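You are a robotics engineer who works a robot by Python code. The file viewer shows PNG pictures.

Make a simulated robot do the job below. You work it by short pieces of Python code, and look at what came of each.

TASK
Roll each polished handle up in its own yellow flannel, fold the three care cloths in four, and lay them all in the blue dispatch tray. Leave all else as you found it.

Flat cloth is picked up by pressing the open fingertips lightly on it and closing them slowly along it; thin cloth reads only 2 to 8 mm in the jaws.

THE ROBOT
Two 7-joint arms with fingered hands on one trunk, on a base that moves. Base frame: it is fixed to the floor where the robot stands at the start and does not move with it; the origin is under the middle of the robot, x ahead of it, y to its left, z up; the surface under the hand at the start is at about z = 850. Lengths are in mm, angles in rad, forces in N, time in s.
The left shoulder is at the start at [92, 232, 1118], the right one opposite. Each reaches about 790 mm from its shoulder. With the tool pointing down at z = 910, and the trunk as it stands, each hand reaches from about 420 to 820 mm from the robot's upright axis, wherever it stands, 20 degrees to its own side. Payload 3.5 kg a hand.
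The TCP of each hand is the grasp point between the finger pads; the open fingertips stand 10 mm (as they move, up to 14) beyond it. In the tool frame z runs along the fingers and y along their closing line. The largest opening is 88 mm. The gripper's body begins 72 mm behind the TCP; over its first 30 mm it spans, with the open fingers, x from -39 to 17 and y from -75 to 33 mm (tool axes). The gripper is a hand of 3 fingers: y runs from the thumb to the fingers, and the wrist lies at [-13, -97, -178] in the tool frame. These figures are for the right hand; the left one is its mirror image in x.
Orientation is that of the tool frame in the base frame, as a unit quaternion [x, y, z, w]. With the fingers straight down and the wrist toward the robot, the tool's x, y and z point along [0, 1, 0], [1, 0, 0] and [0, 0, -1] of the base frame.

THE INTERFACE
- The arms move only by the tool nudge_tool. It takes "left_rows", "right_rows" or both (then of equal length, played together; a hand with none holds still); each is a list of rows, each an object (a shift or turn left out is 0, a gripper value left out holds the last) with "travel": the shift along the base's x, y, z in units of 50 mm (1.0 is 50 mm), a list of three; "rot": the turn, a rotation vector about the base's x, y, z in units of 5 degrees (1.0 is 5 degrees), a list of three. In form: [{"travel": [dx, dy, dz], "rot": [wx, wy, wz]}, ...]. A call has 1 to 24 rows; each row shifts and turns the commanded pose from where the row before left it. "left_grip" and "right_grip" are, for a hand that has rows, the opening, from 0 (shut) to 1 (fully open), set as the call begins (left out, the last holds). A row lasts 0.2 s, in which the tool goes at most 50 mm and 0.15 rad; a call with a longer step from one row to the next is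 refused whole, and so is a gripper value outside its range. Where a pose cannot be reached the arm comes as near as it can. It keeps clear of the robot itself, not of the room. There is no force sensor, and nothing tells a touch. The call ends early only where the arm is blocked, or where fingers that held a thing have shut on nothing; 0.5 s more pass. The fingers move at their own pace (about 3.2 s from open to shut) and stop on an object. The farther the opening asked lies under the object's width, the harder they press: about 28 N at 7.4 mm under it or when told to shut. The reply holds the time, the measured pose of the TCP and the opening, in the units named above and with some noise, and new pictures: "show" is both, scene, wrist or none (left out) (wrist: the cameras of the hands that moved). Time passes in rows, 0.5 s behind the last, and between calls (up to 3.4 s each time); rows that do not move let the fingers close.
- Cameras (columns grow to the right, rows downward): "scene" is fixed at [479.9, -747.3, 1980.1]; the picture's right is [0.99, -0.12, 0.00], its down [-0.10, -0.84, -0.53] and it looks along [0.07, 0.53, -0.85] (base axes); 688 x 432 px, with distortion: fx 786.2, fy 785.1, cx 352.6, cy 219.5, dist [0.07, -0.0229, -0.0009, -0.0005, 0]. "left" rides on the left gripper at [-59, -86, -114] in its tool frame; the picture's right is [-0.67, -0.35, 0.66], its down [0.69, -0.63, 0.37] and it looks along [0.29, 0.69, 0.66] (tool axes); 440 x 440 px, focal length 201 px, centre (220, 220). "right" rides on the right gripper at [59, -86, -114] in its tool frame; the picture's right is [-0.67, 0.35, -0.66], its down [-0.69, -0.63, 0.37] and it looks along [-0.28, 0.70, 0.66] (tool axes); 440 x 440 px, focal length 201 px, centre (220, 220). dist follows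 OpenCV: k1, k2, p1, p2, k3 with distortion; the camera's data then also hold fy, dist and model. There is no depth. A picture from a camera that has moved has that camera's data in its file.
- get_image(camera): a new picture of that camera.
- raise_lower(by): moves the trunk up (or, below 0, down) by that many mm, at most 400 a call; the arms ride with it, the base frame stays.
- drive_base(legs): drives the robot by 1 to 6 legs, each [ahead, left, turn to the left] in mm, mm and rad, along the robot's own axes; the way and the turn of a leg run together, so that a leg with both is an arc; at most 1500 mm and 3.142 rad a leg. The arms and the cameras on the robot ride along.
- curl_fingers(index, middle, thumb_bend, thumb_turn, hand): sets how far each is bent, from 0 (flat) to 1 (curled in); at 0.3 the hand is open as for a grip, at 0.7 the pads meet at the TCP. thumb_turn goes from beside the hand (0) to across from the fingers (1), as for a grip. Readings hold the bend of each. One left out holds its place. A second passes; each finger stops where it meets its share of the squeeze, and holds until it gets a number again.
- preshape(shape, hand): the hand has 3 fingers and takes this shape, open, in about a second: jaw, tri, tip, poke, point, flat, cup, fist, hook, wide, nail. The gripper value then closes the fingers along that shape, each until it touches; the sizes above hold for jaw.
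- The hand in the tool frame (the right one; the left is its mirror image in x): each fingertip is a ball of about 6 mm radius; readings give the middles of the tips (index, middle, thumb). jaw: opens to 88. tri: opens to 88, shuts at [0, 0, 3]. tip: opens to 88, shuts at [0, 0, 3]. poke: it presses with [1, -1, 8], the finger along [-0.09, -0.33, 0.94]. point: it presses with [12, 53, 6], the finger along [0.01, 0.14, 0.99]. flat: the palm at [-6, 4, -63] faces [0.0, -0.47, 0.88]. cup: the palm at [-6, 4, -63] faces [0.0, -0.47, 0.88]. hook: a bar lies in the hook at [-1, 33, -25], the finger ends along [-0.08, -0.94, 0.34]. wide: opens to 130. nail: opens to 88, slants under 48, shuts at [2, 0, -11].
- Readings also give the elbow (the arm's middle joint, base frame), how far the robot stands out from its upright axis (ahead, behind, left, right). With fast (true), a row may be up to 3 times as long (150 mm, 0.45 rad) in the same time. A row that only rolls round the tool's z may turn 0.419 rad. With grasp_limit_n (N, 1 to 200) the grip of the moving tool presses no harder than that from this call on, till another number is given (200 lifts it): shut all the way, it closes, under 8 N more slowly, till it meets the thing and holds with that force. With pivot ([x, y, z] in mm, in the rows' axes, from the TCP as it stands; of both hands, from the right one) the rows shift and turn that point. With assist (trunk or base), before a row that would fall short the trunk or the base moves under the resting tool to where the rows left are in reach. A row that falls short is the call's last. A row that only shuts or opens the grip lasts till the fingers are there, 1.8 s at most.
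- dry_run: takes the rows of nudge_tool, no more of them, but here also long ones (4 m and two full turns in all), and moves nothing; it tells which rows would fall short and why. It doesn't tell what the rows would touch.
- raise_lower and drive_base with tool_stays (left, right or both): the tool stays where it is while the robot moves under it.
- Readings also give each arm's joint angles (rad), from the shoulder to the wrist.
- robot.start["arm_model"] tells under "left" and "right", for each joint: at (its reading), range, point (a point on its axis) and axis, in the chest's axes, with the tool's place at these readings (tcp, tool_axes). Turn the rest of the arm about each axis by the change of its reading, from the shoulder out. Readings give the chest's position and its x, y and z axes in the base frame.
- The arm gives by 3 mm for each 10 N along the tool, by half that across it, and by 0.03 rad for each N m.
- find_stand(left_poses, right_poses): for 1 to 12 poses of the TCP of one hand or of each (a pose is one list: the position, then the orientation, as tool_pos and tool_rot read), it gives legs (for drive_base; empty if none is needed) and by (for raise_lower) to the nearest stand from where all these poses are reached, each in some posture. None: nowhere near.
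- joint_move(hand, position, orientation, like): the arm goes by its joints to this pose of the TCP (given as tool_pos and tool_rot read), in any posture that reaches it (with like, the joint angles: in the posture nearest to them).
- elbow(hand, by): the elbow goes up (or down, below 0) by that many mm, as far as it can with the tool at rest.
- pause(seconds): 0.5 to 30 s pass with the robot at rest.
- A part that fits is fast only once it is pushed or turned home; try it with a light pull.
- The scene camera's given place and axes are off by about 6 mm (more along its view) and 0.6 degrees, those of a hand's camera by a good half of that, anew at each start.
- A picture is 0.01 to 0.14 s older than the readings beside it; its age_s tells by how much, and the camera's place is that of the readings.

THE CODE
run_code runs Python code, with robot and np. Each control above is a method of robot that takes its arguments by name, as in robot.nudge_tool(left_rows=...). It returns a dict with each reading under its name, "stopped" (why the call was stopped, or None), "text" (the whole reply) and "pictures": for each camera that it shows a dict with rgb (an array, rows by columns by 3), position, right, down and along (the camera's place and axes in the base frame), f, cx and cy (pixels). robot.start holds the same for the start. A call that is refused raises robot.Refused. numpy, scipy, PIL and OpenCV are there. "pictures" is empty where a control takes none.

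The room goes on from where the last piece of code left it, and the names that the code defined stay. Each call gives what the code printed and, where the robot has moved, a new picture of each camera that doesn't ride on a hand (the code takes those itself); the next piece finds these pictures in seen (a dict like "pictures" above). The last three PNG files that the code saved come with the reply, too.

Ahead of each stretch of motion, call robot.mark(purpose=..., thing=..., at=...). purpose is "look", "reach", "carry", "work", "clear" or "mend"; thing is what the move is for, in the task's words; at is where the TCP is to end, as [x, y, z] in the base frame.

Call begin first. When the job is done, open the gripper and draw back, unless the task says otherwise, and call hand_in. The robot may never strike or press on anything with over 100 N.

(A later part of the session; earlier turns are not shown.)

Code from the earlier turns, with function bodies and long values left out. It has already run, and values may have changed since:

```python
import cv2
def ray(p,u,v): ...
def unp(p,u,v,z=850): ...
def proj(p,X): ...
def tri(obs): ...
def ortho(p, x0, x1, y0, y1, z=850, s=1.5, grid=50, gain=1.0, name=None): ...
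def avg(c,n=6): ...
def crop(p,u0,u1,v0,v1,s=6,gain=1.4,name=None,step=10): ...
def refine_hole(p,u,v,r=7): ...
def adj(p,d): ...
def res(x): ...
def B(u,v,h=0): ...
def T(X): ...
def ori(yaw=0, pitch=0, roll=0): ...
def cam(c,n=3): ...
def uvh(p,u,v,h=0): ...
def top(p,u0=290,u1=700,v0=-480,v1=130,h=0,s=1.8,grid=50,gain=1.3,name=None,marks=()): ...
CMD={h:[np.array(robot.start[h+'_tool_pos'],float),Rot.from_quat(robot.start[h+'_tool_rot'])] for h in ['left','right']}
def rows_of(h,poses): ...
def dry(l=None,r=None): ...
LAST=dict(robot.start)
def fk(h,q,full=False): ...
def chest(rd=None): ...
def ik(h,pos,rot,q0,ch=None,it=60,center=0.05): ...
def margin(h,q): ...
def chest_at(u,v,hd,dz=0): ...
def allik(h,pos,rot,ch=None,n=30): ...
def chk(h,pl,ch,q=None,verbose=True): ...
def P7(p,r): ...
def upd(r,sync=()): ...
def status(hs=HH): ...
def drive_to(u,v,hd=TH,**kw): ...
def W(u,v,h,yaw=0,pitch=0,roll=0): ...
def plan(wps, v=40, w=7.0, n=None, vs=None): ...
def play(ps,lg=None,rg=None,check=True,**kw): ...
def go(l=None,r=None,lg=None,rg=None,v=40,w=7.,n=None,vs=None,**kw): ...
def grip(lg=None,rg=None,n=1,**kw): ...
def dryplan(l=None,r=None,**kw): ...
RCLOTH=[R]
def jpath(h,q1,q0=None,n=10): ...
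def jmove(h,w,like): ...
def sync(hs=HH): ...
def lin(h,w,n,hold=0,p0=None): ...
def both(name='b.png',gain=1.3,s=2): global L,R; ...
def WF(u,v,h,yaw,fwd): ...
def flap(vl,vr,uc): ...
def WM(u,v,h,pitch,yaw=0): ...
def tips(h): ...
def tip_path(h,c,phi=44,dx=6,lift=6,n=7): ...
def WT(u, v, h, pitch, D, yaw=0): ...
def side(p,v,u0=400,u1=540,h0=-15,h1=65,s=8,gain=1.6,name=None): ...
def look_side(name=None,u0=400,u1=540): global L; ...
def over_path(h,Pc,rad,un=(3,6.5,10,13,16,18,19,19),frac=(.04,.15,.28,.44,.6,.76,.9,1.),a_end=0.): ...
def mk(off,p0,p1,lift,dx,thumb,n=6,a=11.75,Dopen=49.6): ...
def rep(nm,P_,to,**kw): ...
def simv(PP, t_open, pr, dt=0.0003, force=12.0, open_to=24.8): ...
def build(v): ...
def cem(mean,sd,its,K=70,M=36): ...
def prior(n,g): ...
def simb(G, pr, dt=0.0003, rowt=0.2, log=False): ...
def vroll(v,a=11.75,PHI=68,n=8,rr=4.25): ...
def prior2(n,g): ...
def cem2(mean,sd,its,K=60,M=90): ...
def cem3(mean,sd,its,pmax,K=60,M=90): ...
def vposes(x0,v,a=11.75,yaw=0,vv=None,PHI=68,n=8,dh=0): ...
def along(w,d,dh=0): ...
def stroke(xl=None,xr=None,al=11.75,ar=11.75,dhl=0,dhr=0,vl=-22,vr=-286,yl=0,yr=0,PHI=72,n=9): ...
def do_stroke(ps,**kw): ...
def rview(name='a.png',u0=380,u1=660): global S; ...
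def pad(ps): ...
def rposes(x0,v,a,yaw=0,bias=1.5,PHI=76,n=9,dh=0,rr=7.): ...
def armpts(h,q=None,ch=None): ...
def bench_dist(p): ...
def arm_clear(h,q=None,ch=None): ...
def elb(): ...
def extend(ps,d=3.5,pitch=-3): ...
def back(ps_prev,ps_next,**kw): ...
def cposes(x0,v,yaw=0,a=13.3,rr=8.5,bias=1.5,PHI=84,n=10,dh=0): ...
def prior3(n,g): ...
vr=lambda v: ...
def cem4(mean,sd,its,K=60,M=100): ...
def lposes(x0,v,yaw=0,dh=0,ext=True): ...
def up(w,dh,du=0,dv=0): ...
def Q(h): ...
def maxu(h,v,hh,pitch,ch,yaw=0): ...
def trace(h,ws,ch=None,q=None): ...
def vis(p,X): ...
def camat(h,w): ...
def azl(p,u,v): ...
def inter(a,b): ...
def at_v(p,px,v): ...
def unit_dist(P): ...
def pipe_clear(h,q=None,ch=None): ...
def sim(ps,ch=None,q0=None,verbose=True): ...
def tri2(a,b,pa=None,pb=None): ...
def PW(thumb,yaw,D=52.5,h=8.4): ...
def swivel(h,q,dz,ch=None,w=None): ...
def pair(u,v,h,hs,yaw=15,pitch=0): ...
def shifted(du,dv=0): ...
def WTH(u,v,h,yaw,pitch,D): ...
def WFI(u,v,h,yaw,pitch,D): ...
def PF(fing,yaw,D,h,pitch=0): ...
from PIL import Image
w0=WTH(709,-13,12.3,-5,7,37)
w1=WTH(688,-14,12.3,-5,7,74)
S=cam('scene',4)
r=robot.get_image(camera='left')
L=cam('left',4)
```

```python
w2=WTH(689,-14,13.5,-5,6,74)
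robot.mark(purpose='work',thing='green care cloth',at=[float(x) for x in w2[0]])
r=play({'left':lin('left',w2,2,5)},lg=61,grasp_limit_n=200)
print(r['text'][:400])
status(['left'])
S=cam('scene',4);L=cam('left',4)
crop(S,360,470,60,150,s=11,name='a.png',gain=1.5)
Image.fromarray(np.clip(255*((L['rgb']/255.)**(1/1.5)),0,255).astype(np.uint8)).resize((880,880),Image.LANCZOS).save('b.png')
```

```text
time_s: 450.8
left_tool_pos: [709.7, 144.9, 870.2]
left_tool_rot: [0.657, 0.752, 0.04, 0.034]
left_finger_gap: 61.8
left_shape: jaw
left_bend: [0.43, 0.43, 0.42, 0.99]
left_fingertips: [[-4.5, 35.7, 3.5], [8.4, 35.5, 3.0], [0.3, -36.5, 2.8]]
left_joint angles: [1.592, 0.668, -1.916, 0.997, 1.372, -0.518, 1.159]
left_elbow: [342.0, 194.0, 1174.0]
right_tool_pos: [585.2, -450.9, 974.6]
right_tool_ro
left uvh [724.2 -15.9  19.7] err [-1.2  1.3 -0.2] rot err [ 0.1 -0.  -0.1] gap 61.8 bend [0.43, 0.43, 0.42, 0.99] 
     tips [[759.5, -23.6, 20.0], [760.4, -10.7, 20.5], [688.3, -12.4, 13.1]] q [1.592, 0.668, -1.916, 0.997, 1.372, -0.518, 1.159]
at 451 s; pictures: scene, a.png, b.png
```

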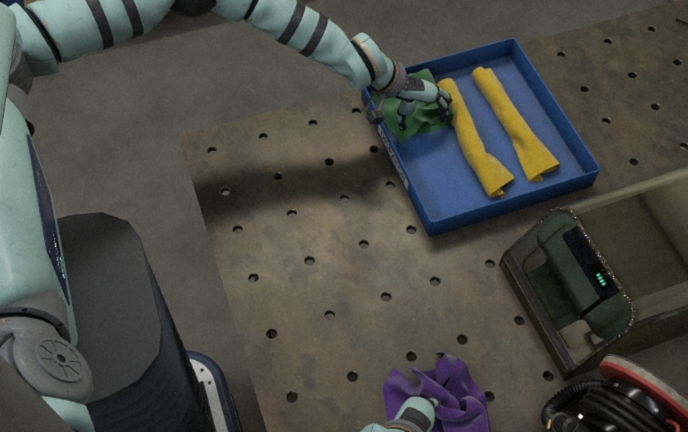

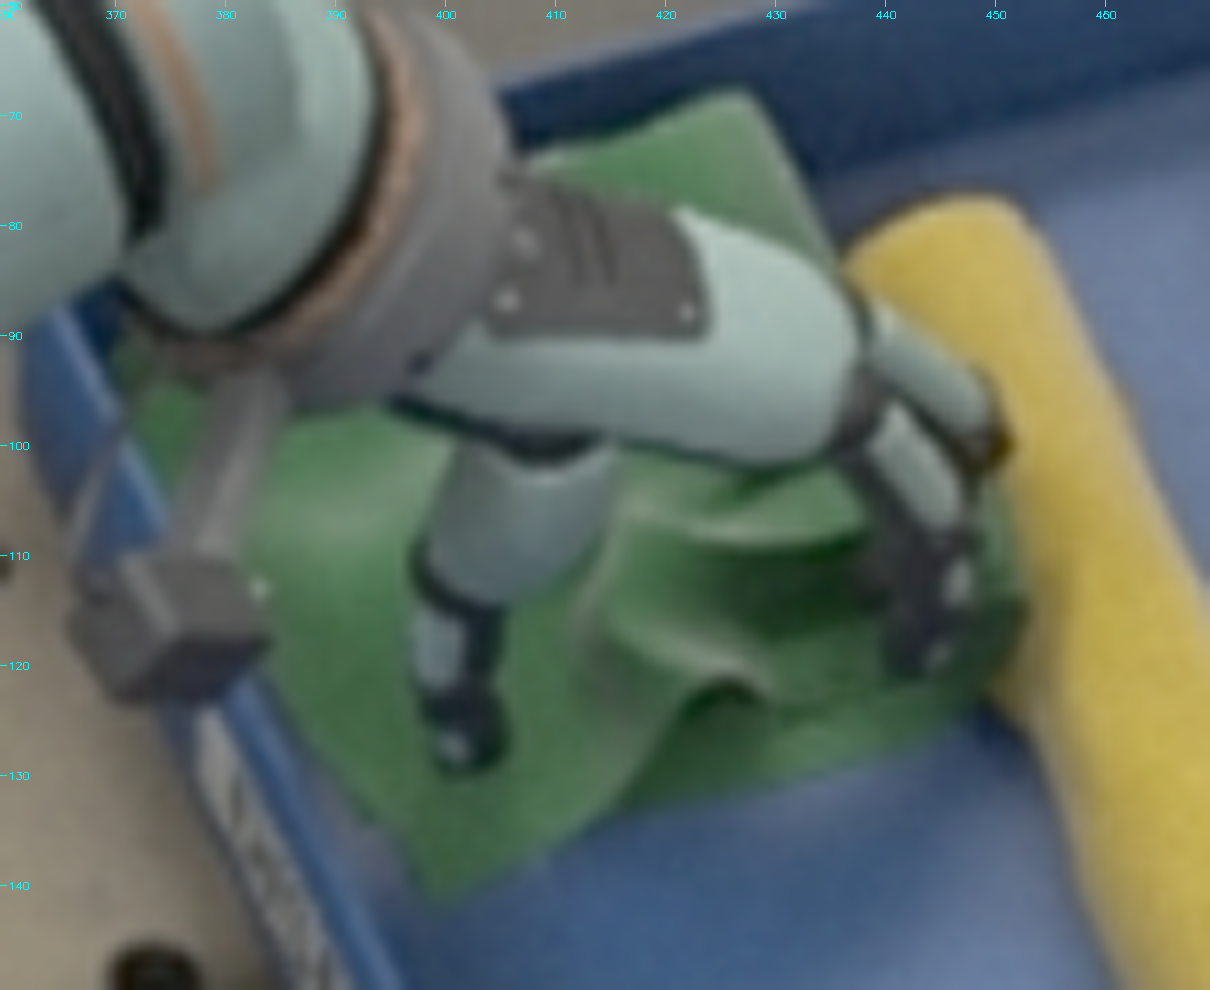

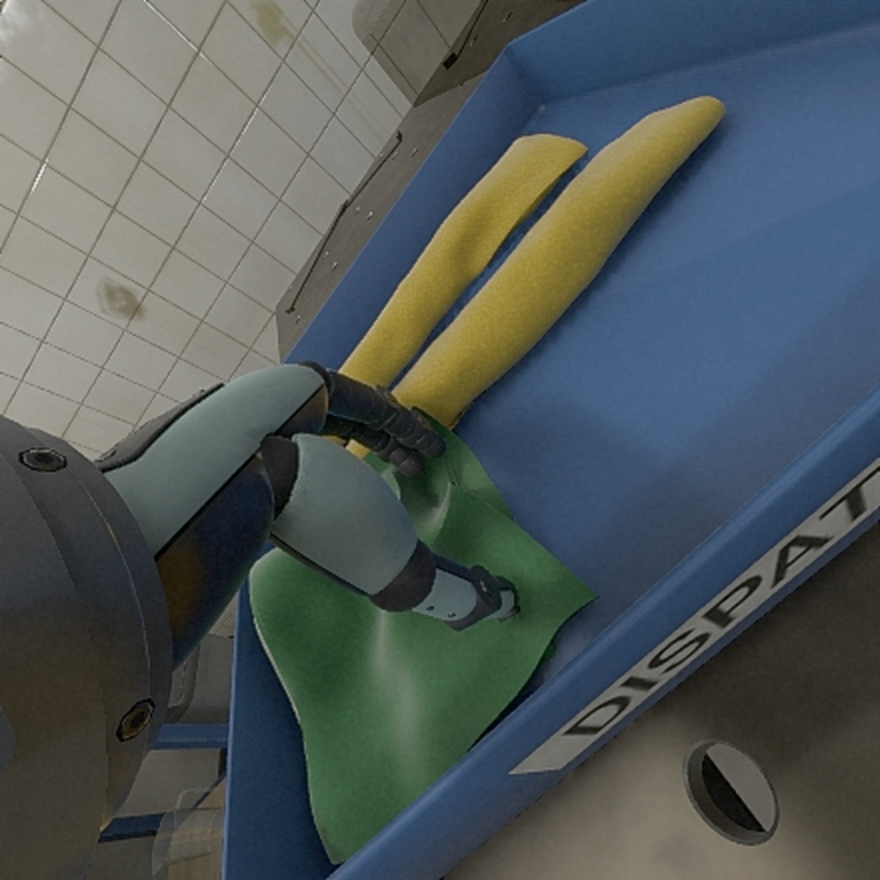

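```python
wl=W(722,52,85,0,3)
robot.mark(purpose='reach',thing='green care cloth',at=[float(x) for x in wl[0]])
go(l=[up(CMD['left'],40),W(722,15,82,-3,4),wl],lg=50,v=32)
S=cam('scene',4);L=cam('left',4)
crop(S,360,470,60,150,s=11,name='a.png',gain=1.5)
crop(L,150,350,180,400,s=5,name='b.png',gain=1.7)
```

```text
at 452 s; pictures: scene, a.png, b.png
```

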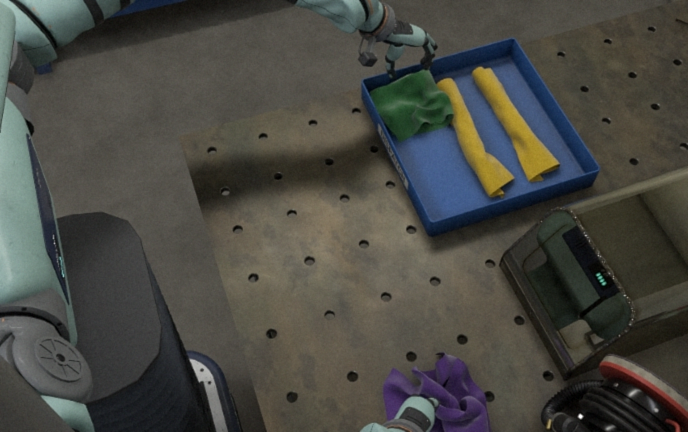

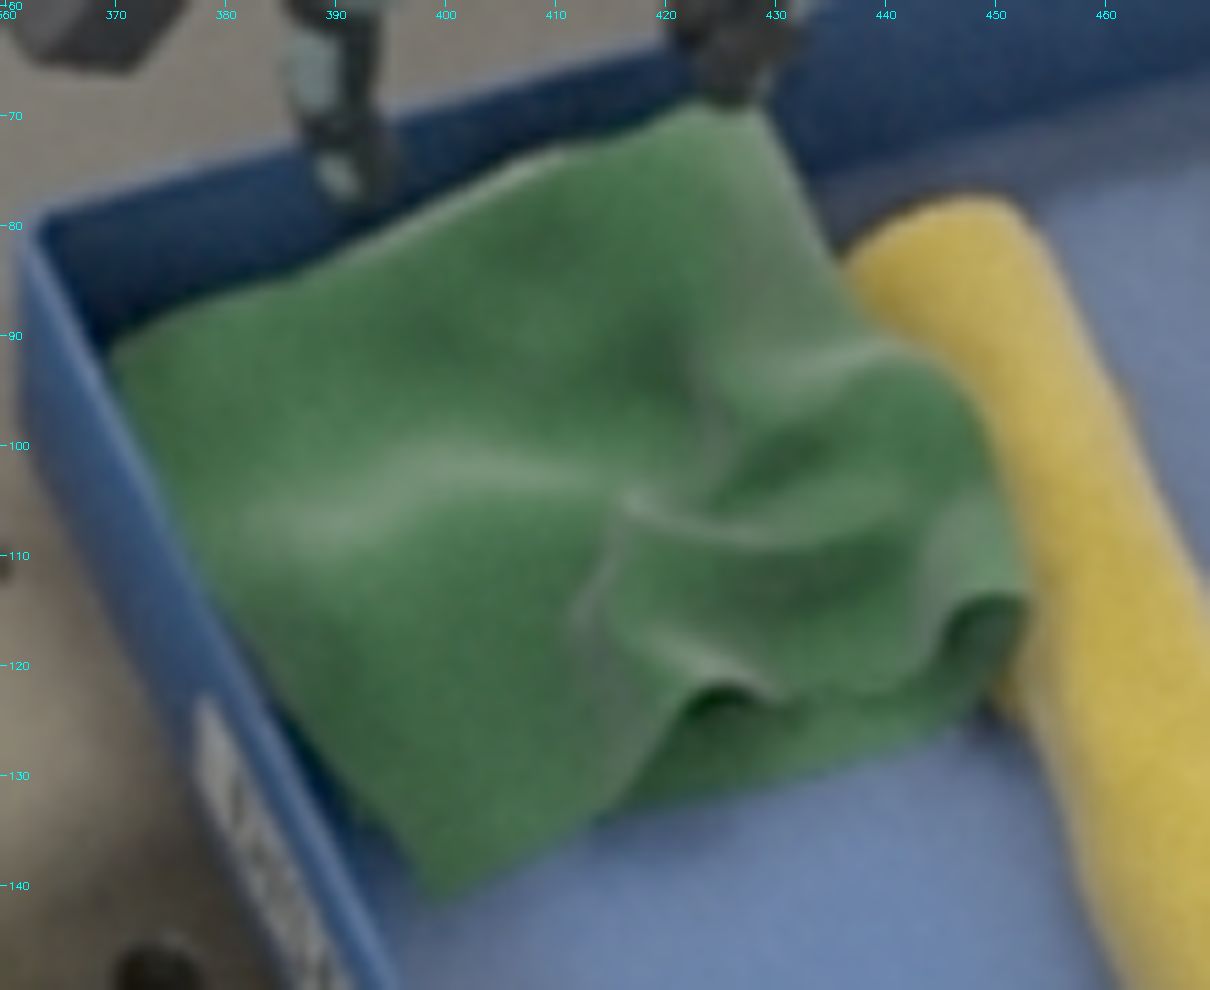

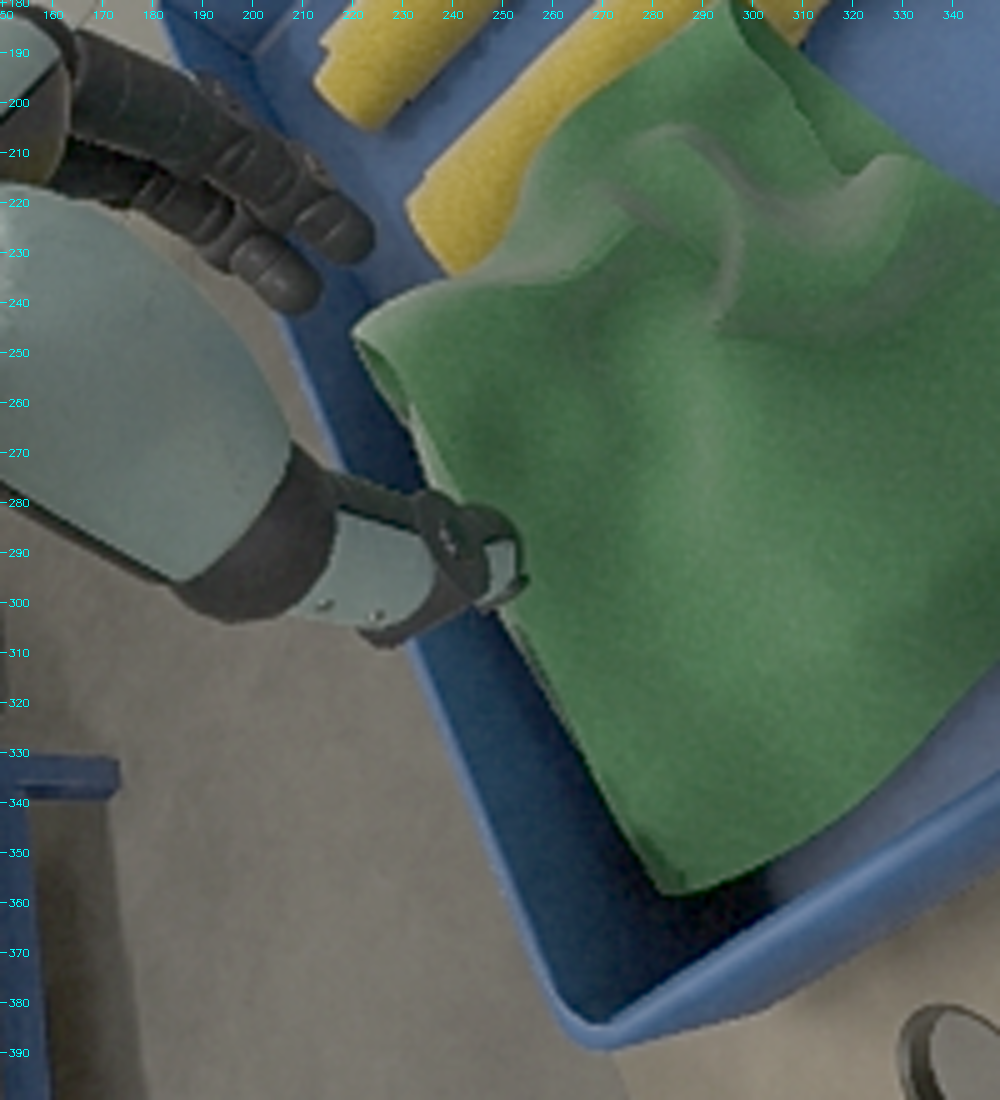

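```python
print(tri2((427,67.5),(220,246),S,L),tri2((369.5,91),(284,358),S,L))
w0=WTH(697,58,14.5,0,1,58)
w1=WTH(691,61,14.5,0,2,72)
print(T(w0[0]),T(w1[0]))
robot.mark(purpose='work',thing='green care cloth',at=[float(x) for x in w1[0]])
go(l=[up(w0,35,-1,-2),w0],lg=46,vs=[25,14])
play({'left':lin('left',w1,3,1)},lg=60)
status(['left'])
S=cam('scene',4);L=cam('left',4)
crop(S,360,470,60,150,s=11,name='a.png',gain=1.5)
Image.fromarray(np.clip(255*((L['rgb']/255.)**(1/1.5)),0,255).astype(np.uint8)).resize((880,880),Image.LANCZOS).save('b.png')
```

```text
(array([771.6,  78.9,  46. ]), 1.5) (array([658.5,  76.3,  28.9]), 0.2)
[725.95  58.    17.51] [726.89  61.    18.25]
left uvh [725.5  62.6  18.1] err [-1.4  1.6 -0.2] rot err [-0.2 -0.1 -0.1] gap 61.0 bend [0.43, 0.41, 0.42, 0.99] 
     tips [[761.4, 56.7, 17.1], [763.7, 71.3, 16.7], [688.1, 61.8, 14.0]] q [1.52, 0.756, -1.833, 0.894, 1.641, -0.574, 0.85]
at 455 s; pictures: scene, a.png, b.png
```

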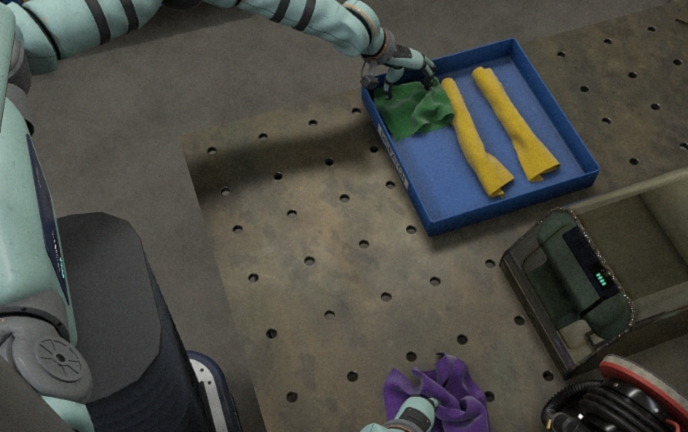

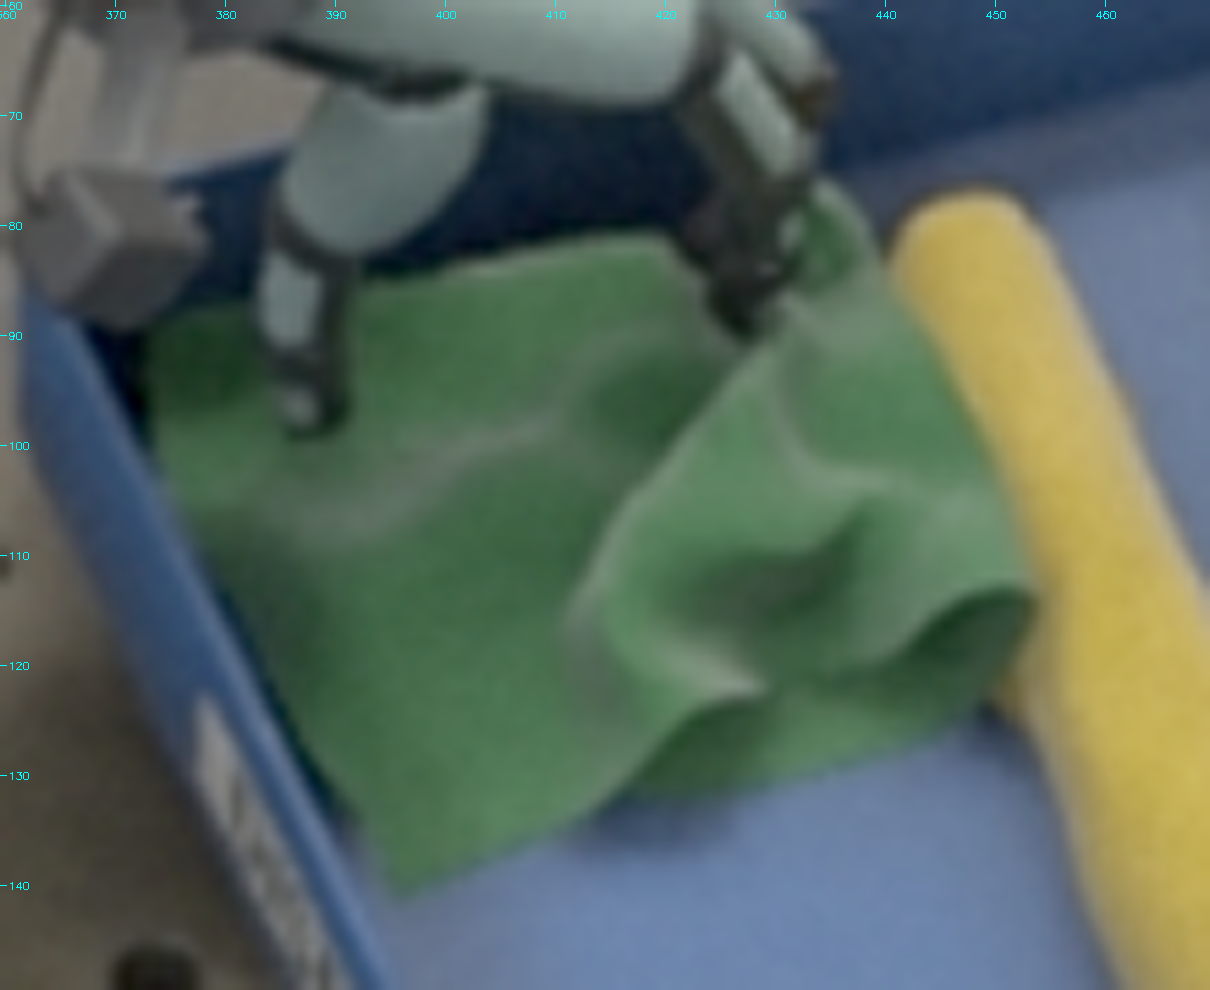

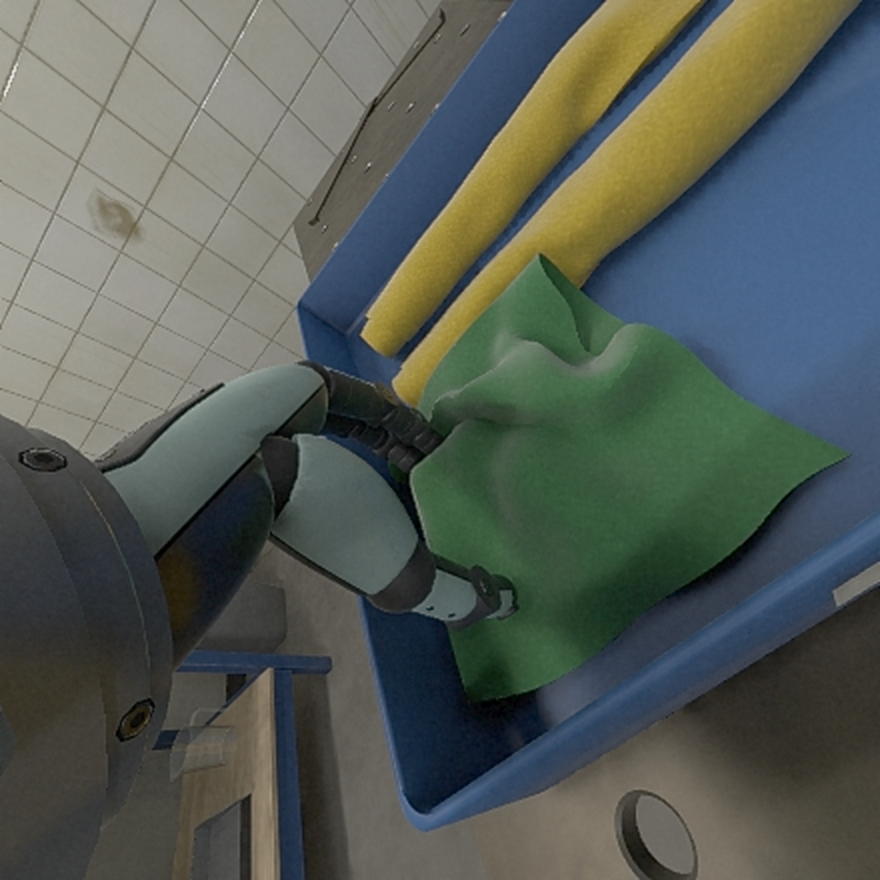

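```python
wl=W(680,-5,125,-12,4)
robot.mark(purpose='clear',thing='green care cloth',at=[float(x) for x in wl[0]])
go(l=[up(CMD['left'],45),W(712,45,100,-4,3),wl],lg=50,v=32)
S=cam('scene',4);L=cam('left',4)
crop(S,360,470,60,150,s=11,name='a.png',gain=1.5)
crop(L,180,360,200,400,s=5,name='b.png',gain=1.7)
```

```text
at 457 s; pictures: scene, a.png, b.png
```

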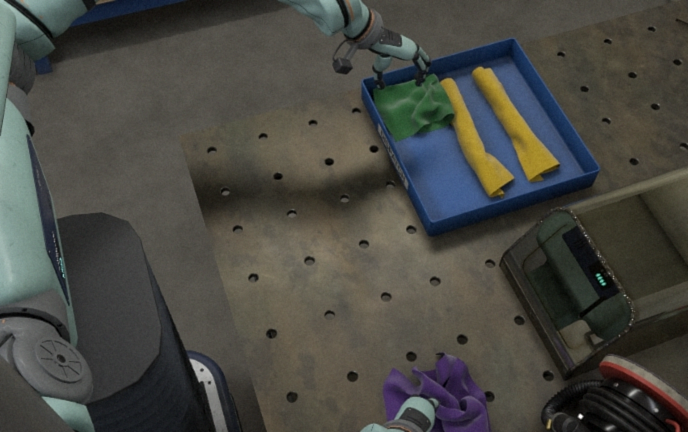

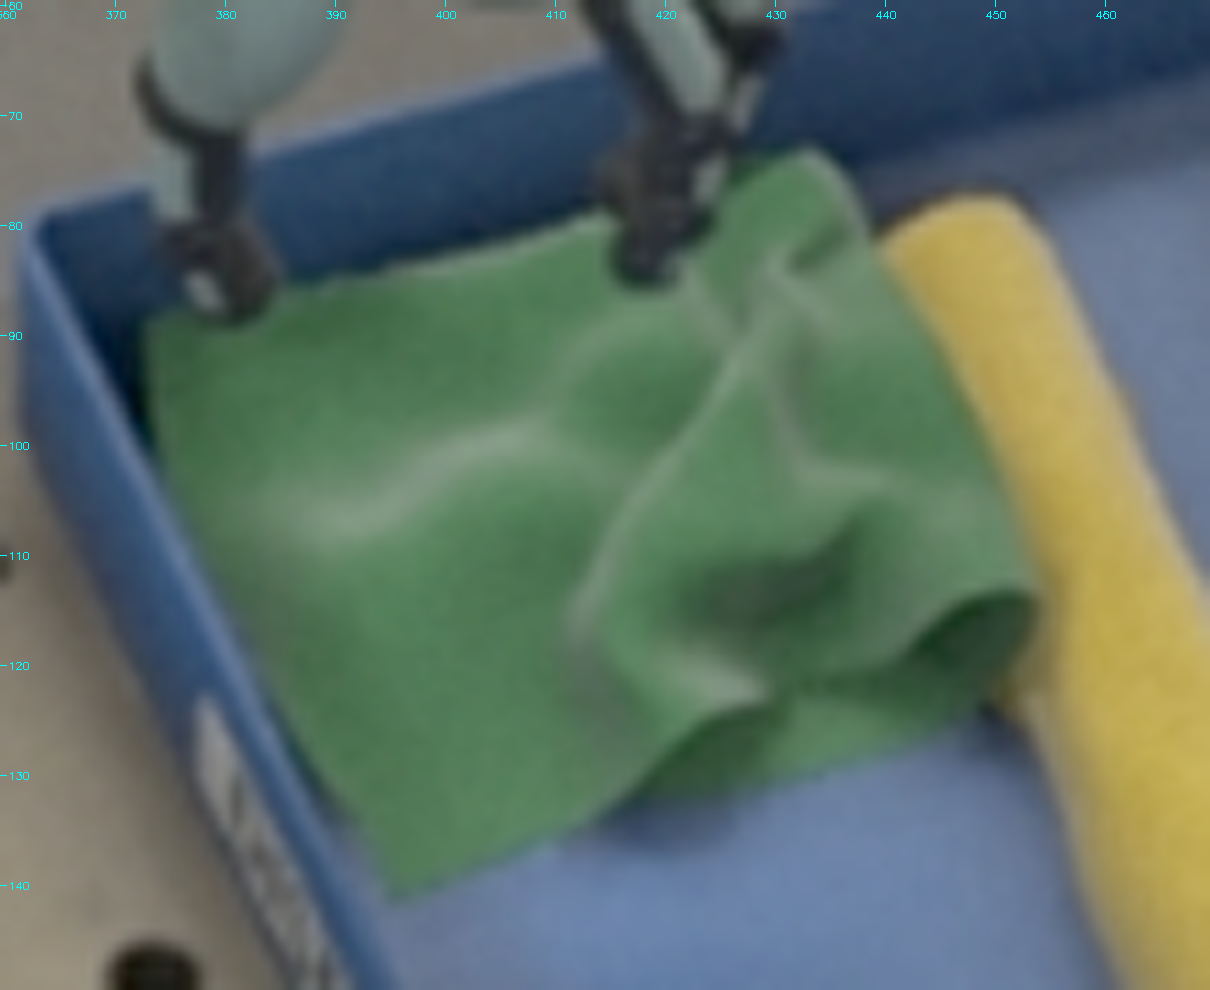

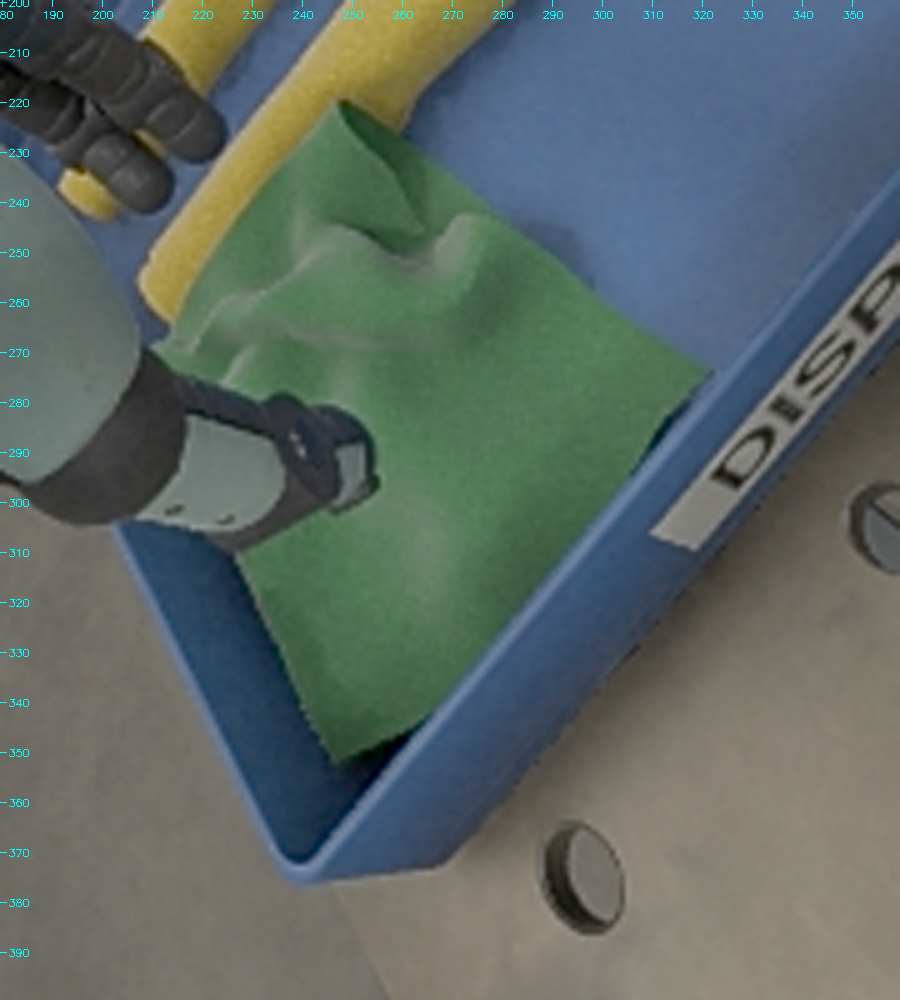

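```python
for n,a,b in [('nearleft',(373,88),(247,352)),('nearright',(395.5,141.5),(322,274)),('farright',(453.5,114),(247.5,219.5)),('ripple',(425,123),(274,242.5))]:
    print(n,tri2(a,b,S,L))
print(uvh(S,433,73,28))
R=cam('right',6)
crop(R,110,260,160,320,s=7,name='b.png',gain=1.7)
crop(S,370,510,340,432,s=8,name='a.png',gain=1.6)
print(type(RCLOTH), len(RCLOTH))
```

```text
nearleft (array([665.7,  80.9,  27.5]), 1.7)
nearright (array([668.1, -32.4,   5.3]), 1.0)
farright (array([780.2, -28.3,  32.2]), 0.8)
ripple (array([725.8, -26.6,  26.4]), 1.4)
[785.7   79.33  28.  ]
<class 'list'> 5
at 457 s; pictures: b.png, a.png
```

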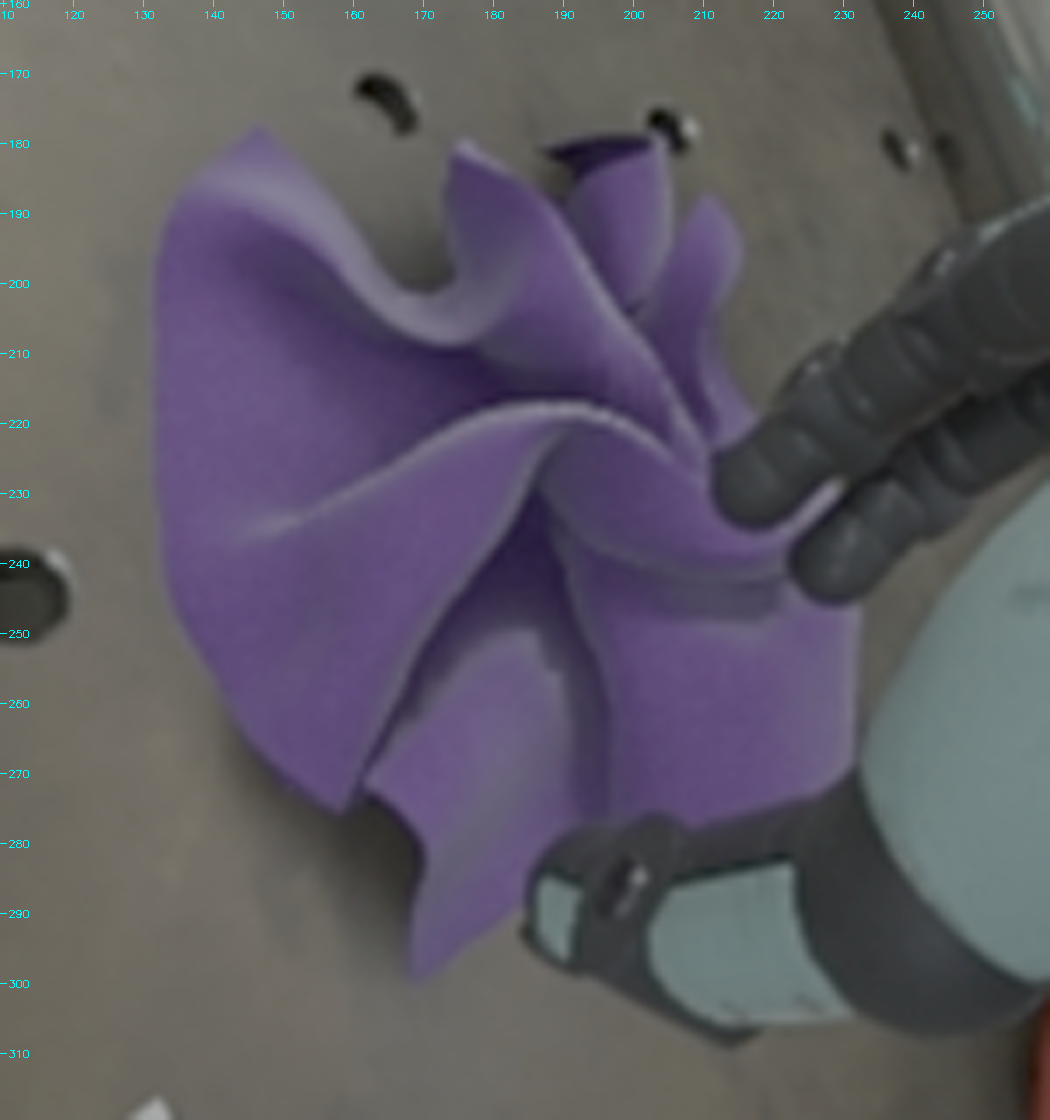

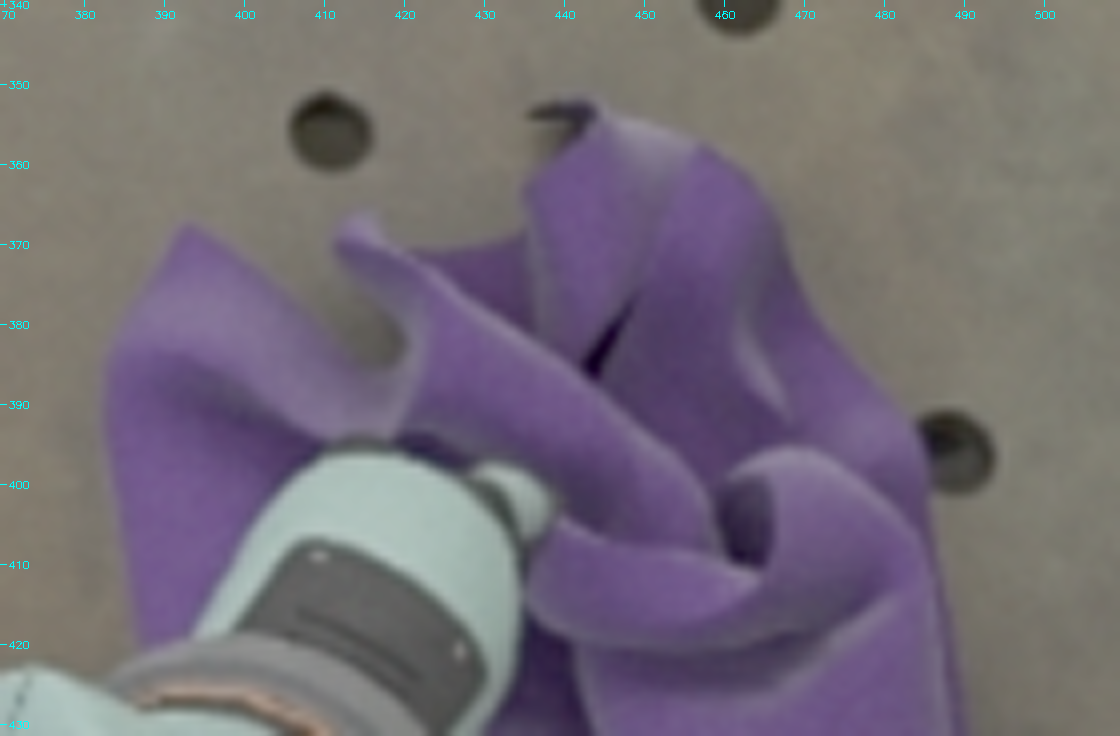

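```python
print('nearleft',tri2((393,367.5),(146,178),S,R), uvh(S,393,367.5,2),uvh(R,146,178,2))
print('hump',tri2((383,384),(135,189),S,R))
print('farleft',tri2((435.5,353.5),(187,181),S,R))
print('nearright',uvh(R,168.5,300,2),uvh(R,168.5,300,10),uvh(R,168.5,300,20))
for yaw in (-30,-45,-60,-75):
    print(yaw,end=' ');sim(plan({'left':[W(600,-200,130,yaw/2),W(500,-425,85,yaw),W(500,-440,8,yaw)]}))
im=[top(p,420,680,-680,-380,h=6,s=2.6,grid=20,gain=1.7) for p in (R,RCLOTH[0],RCLOTH[-1])]
Image.fromarray(np.hstack(im[:2])).save('a.png')
im=[cv2.resize(np.clip(255*((p['rgb']/255.)**(1/1.6)),0,255).astype(np.uint8),None,fx=1.3,fy=1.3) for p in RCLOTH]
Image.fromarray(np.vstack([np.hstack(im[:3]),np.hstack(im[3:]+[im[0]*0])])).save('b.png')
```

```text
nearleft (array([ 512.2, -428.7,   -4.2]), 0.5) [ 511.3  -431.32    2.  ] [ 508.38 -431.93    2.  ]
hump (array([ 487.4, -451.4,    4.7]), 0.2)
farleft (array([ 580.9, -431.2,    0.7]), 0.0)
nearright [ 494.8  -597.15    2.  ] [ 490.6  -596.38   10.  ] [ 485.35 -595.42   20.  ]
-30 left 15 err 0 margin 0.25 bench 186 pipe 420 dq 0.11 q [ 1.7  -0.15 -1.7   0.9   1.34 -0.97  1.45] elbow [ 338. -126.  289.]
-45 left 15 err 0 margin 0.31 bench 186 pipe 434 dq 0.11 q [ 1.66 -0.09 -1.66  0.91  1.39 -0.81  1.06] elbow [ 347. -109.  285.]
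-60 left 15 err 0 margin 0.33 bench 186 pipe 445 dq 0.11 q [ 1.6  -0.07 -1.58  0.86  1.58 -0.74  0.52] elbow [ 349. -100.  273.]
-75 left 15 err 0 margin 0.29 bench 186 pipe 453 dq 0.15 q [ 1.53 -0.11 -1.42  0.71  1.83 -0.82 -0.06] elbow [ 342. -105.  256.]
at 457 s; pictures: a.png, b.png
```

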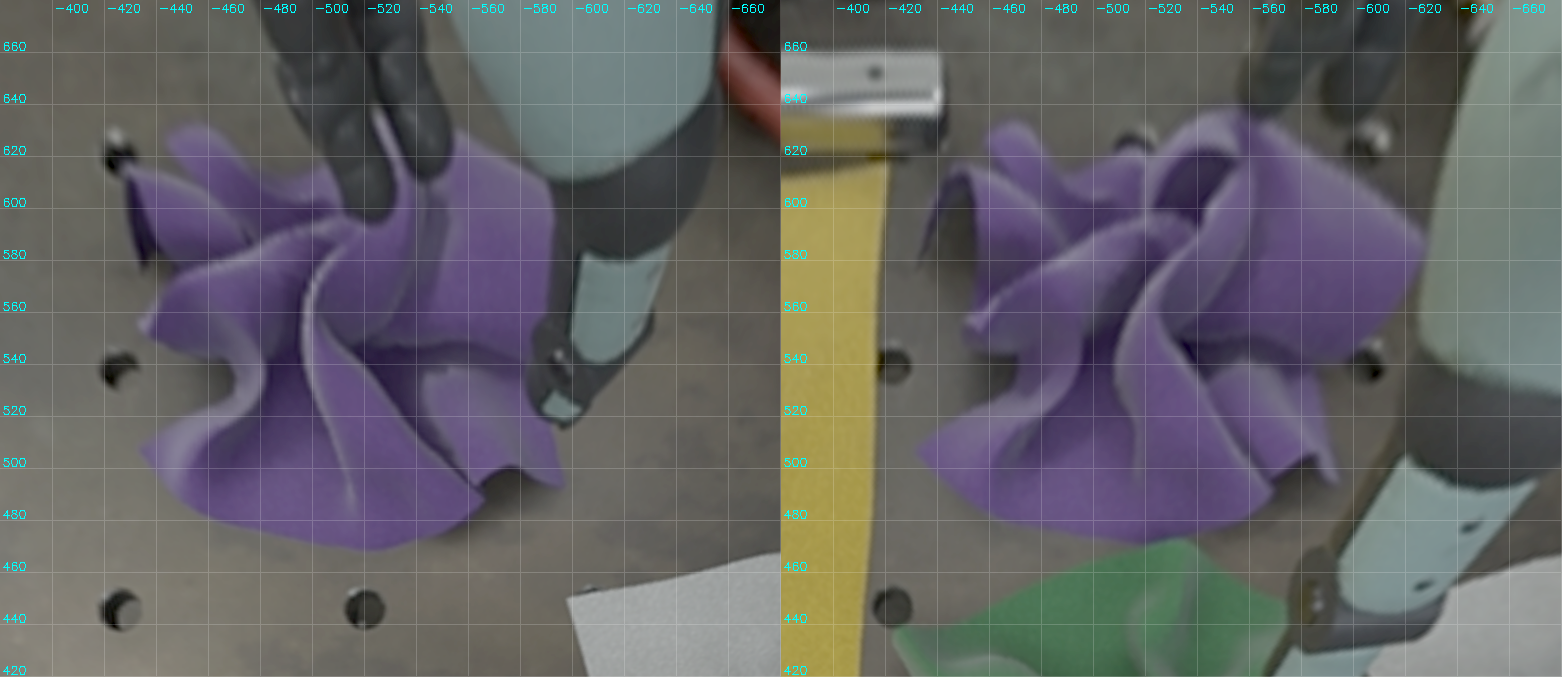

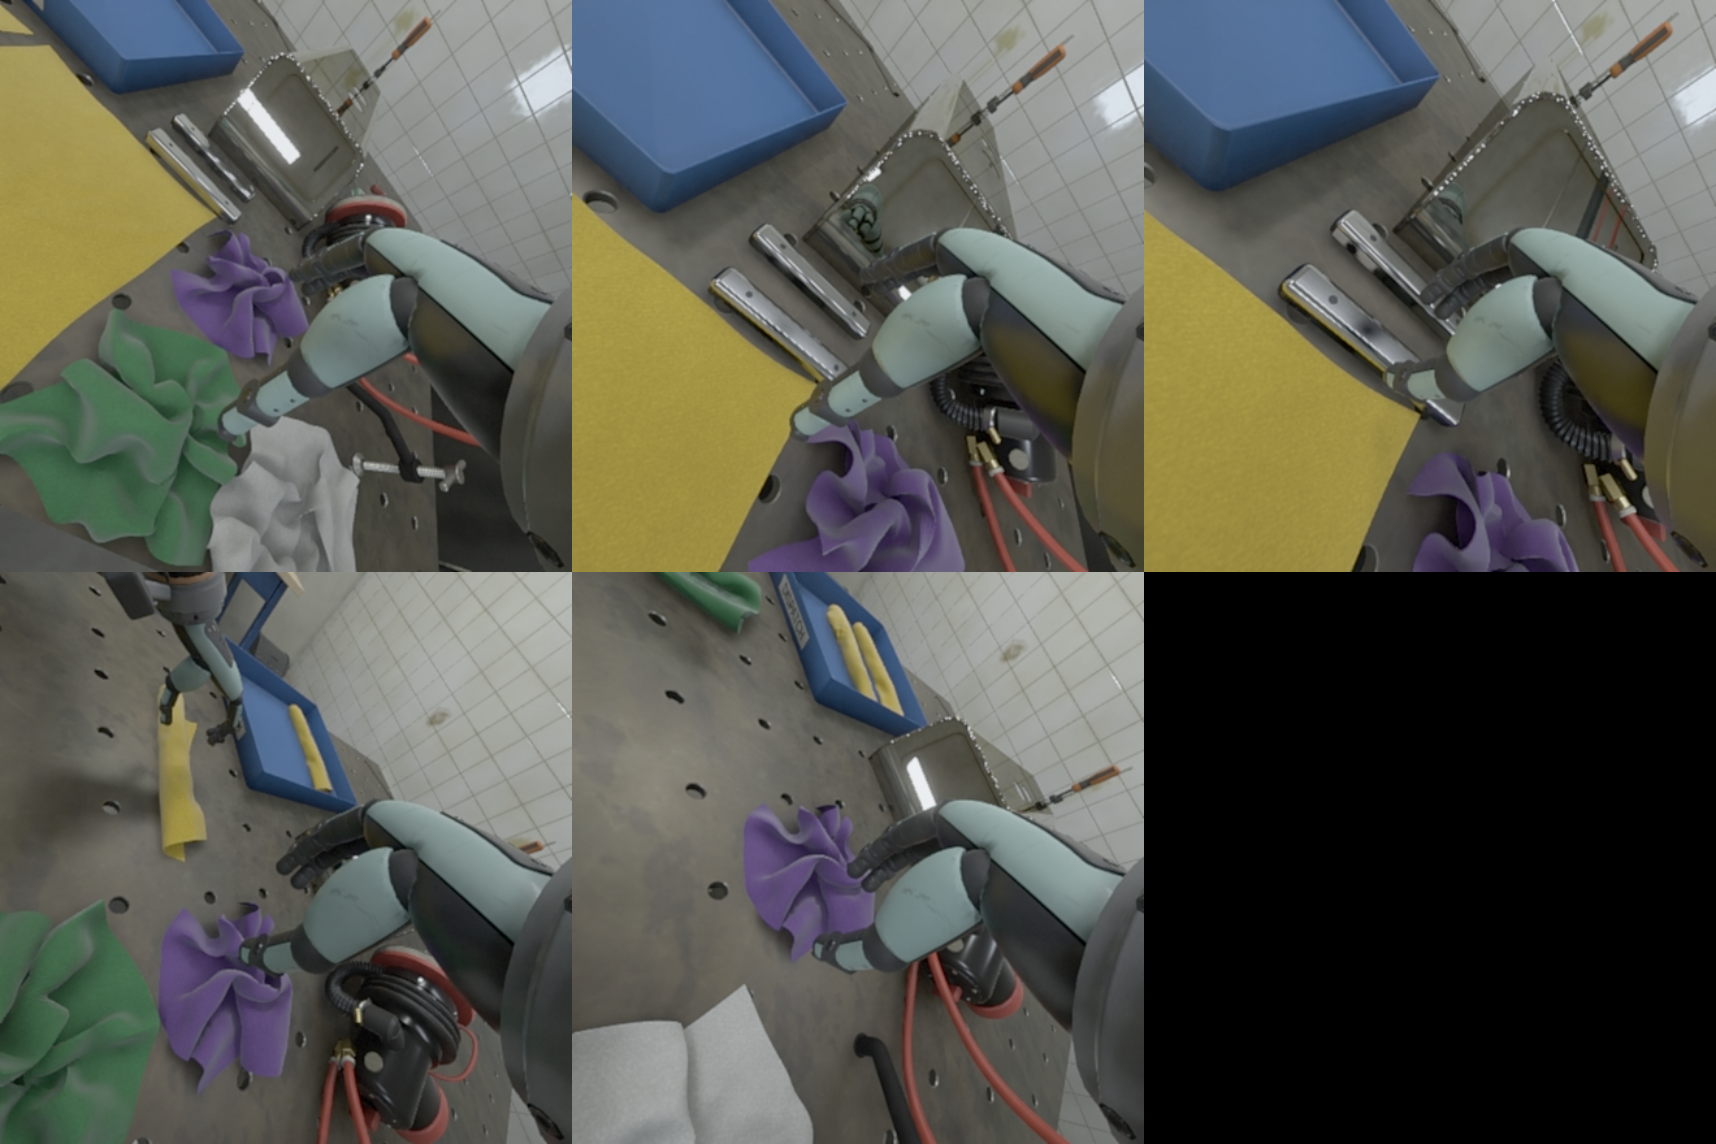

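```python
wl=W(500,-425,80,-60);wr=W(492,-588,80,25)
r0=tuple(CMD['right'])
ps=plan({'left':[W(590,-170,130,-30,2),wl],'right':[W(478,-576,110,33),wr]},v=42)
sim(ps)
robot.mark(purpose='reach',thing='purple care cloth',at=[float(x) for x in wl[0]])
play(ps,lg=40,rg=36)
both('b.png',gain=1.6)
S=cam('scene')
Image.fromarray(np.hstack([top(p,430,660,-660,-400,h=4,s=3.2,grid=20,gain=1.7) for p in (L,R)])).save('a.png')
```

```text
left 13 err 0 margin 0.49 bench 258 pipe 454 dq 0.11 q [ 1.75  0.08 -1.56  1.09  1.65 -0.81  0.64] elbow [369. -72. 328.]
right 13 err 0 margin 0.58 bench 258 pipe 80 dq 0.04 q [ 0.7   1.64 -0.84  1.87  1.76 -0.72  0.2 ] elbow [ 151. -732.  344.]
at 460 s; pictures: scene, b.png, a.png
```

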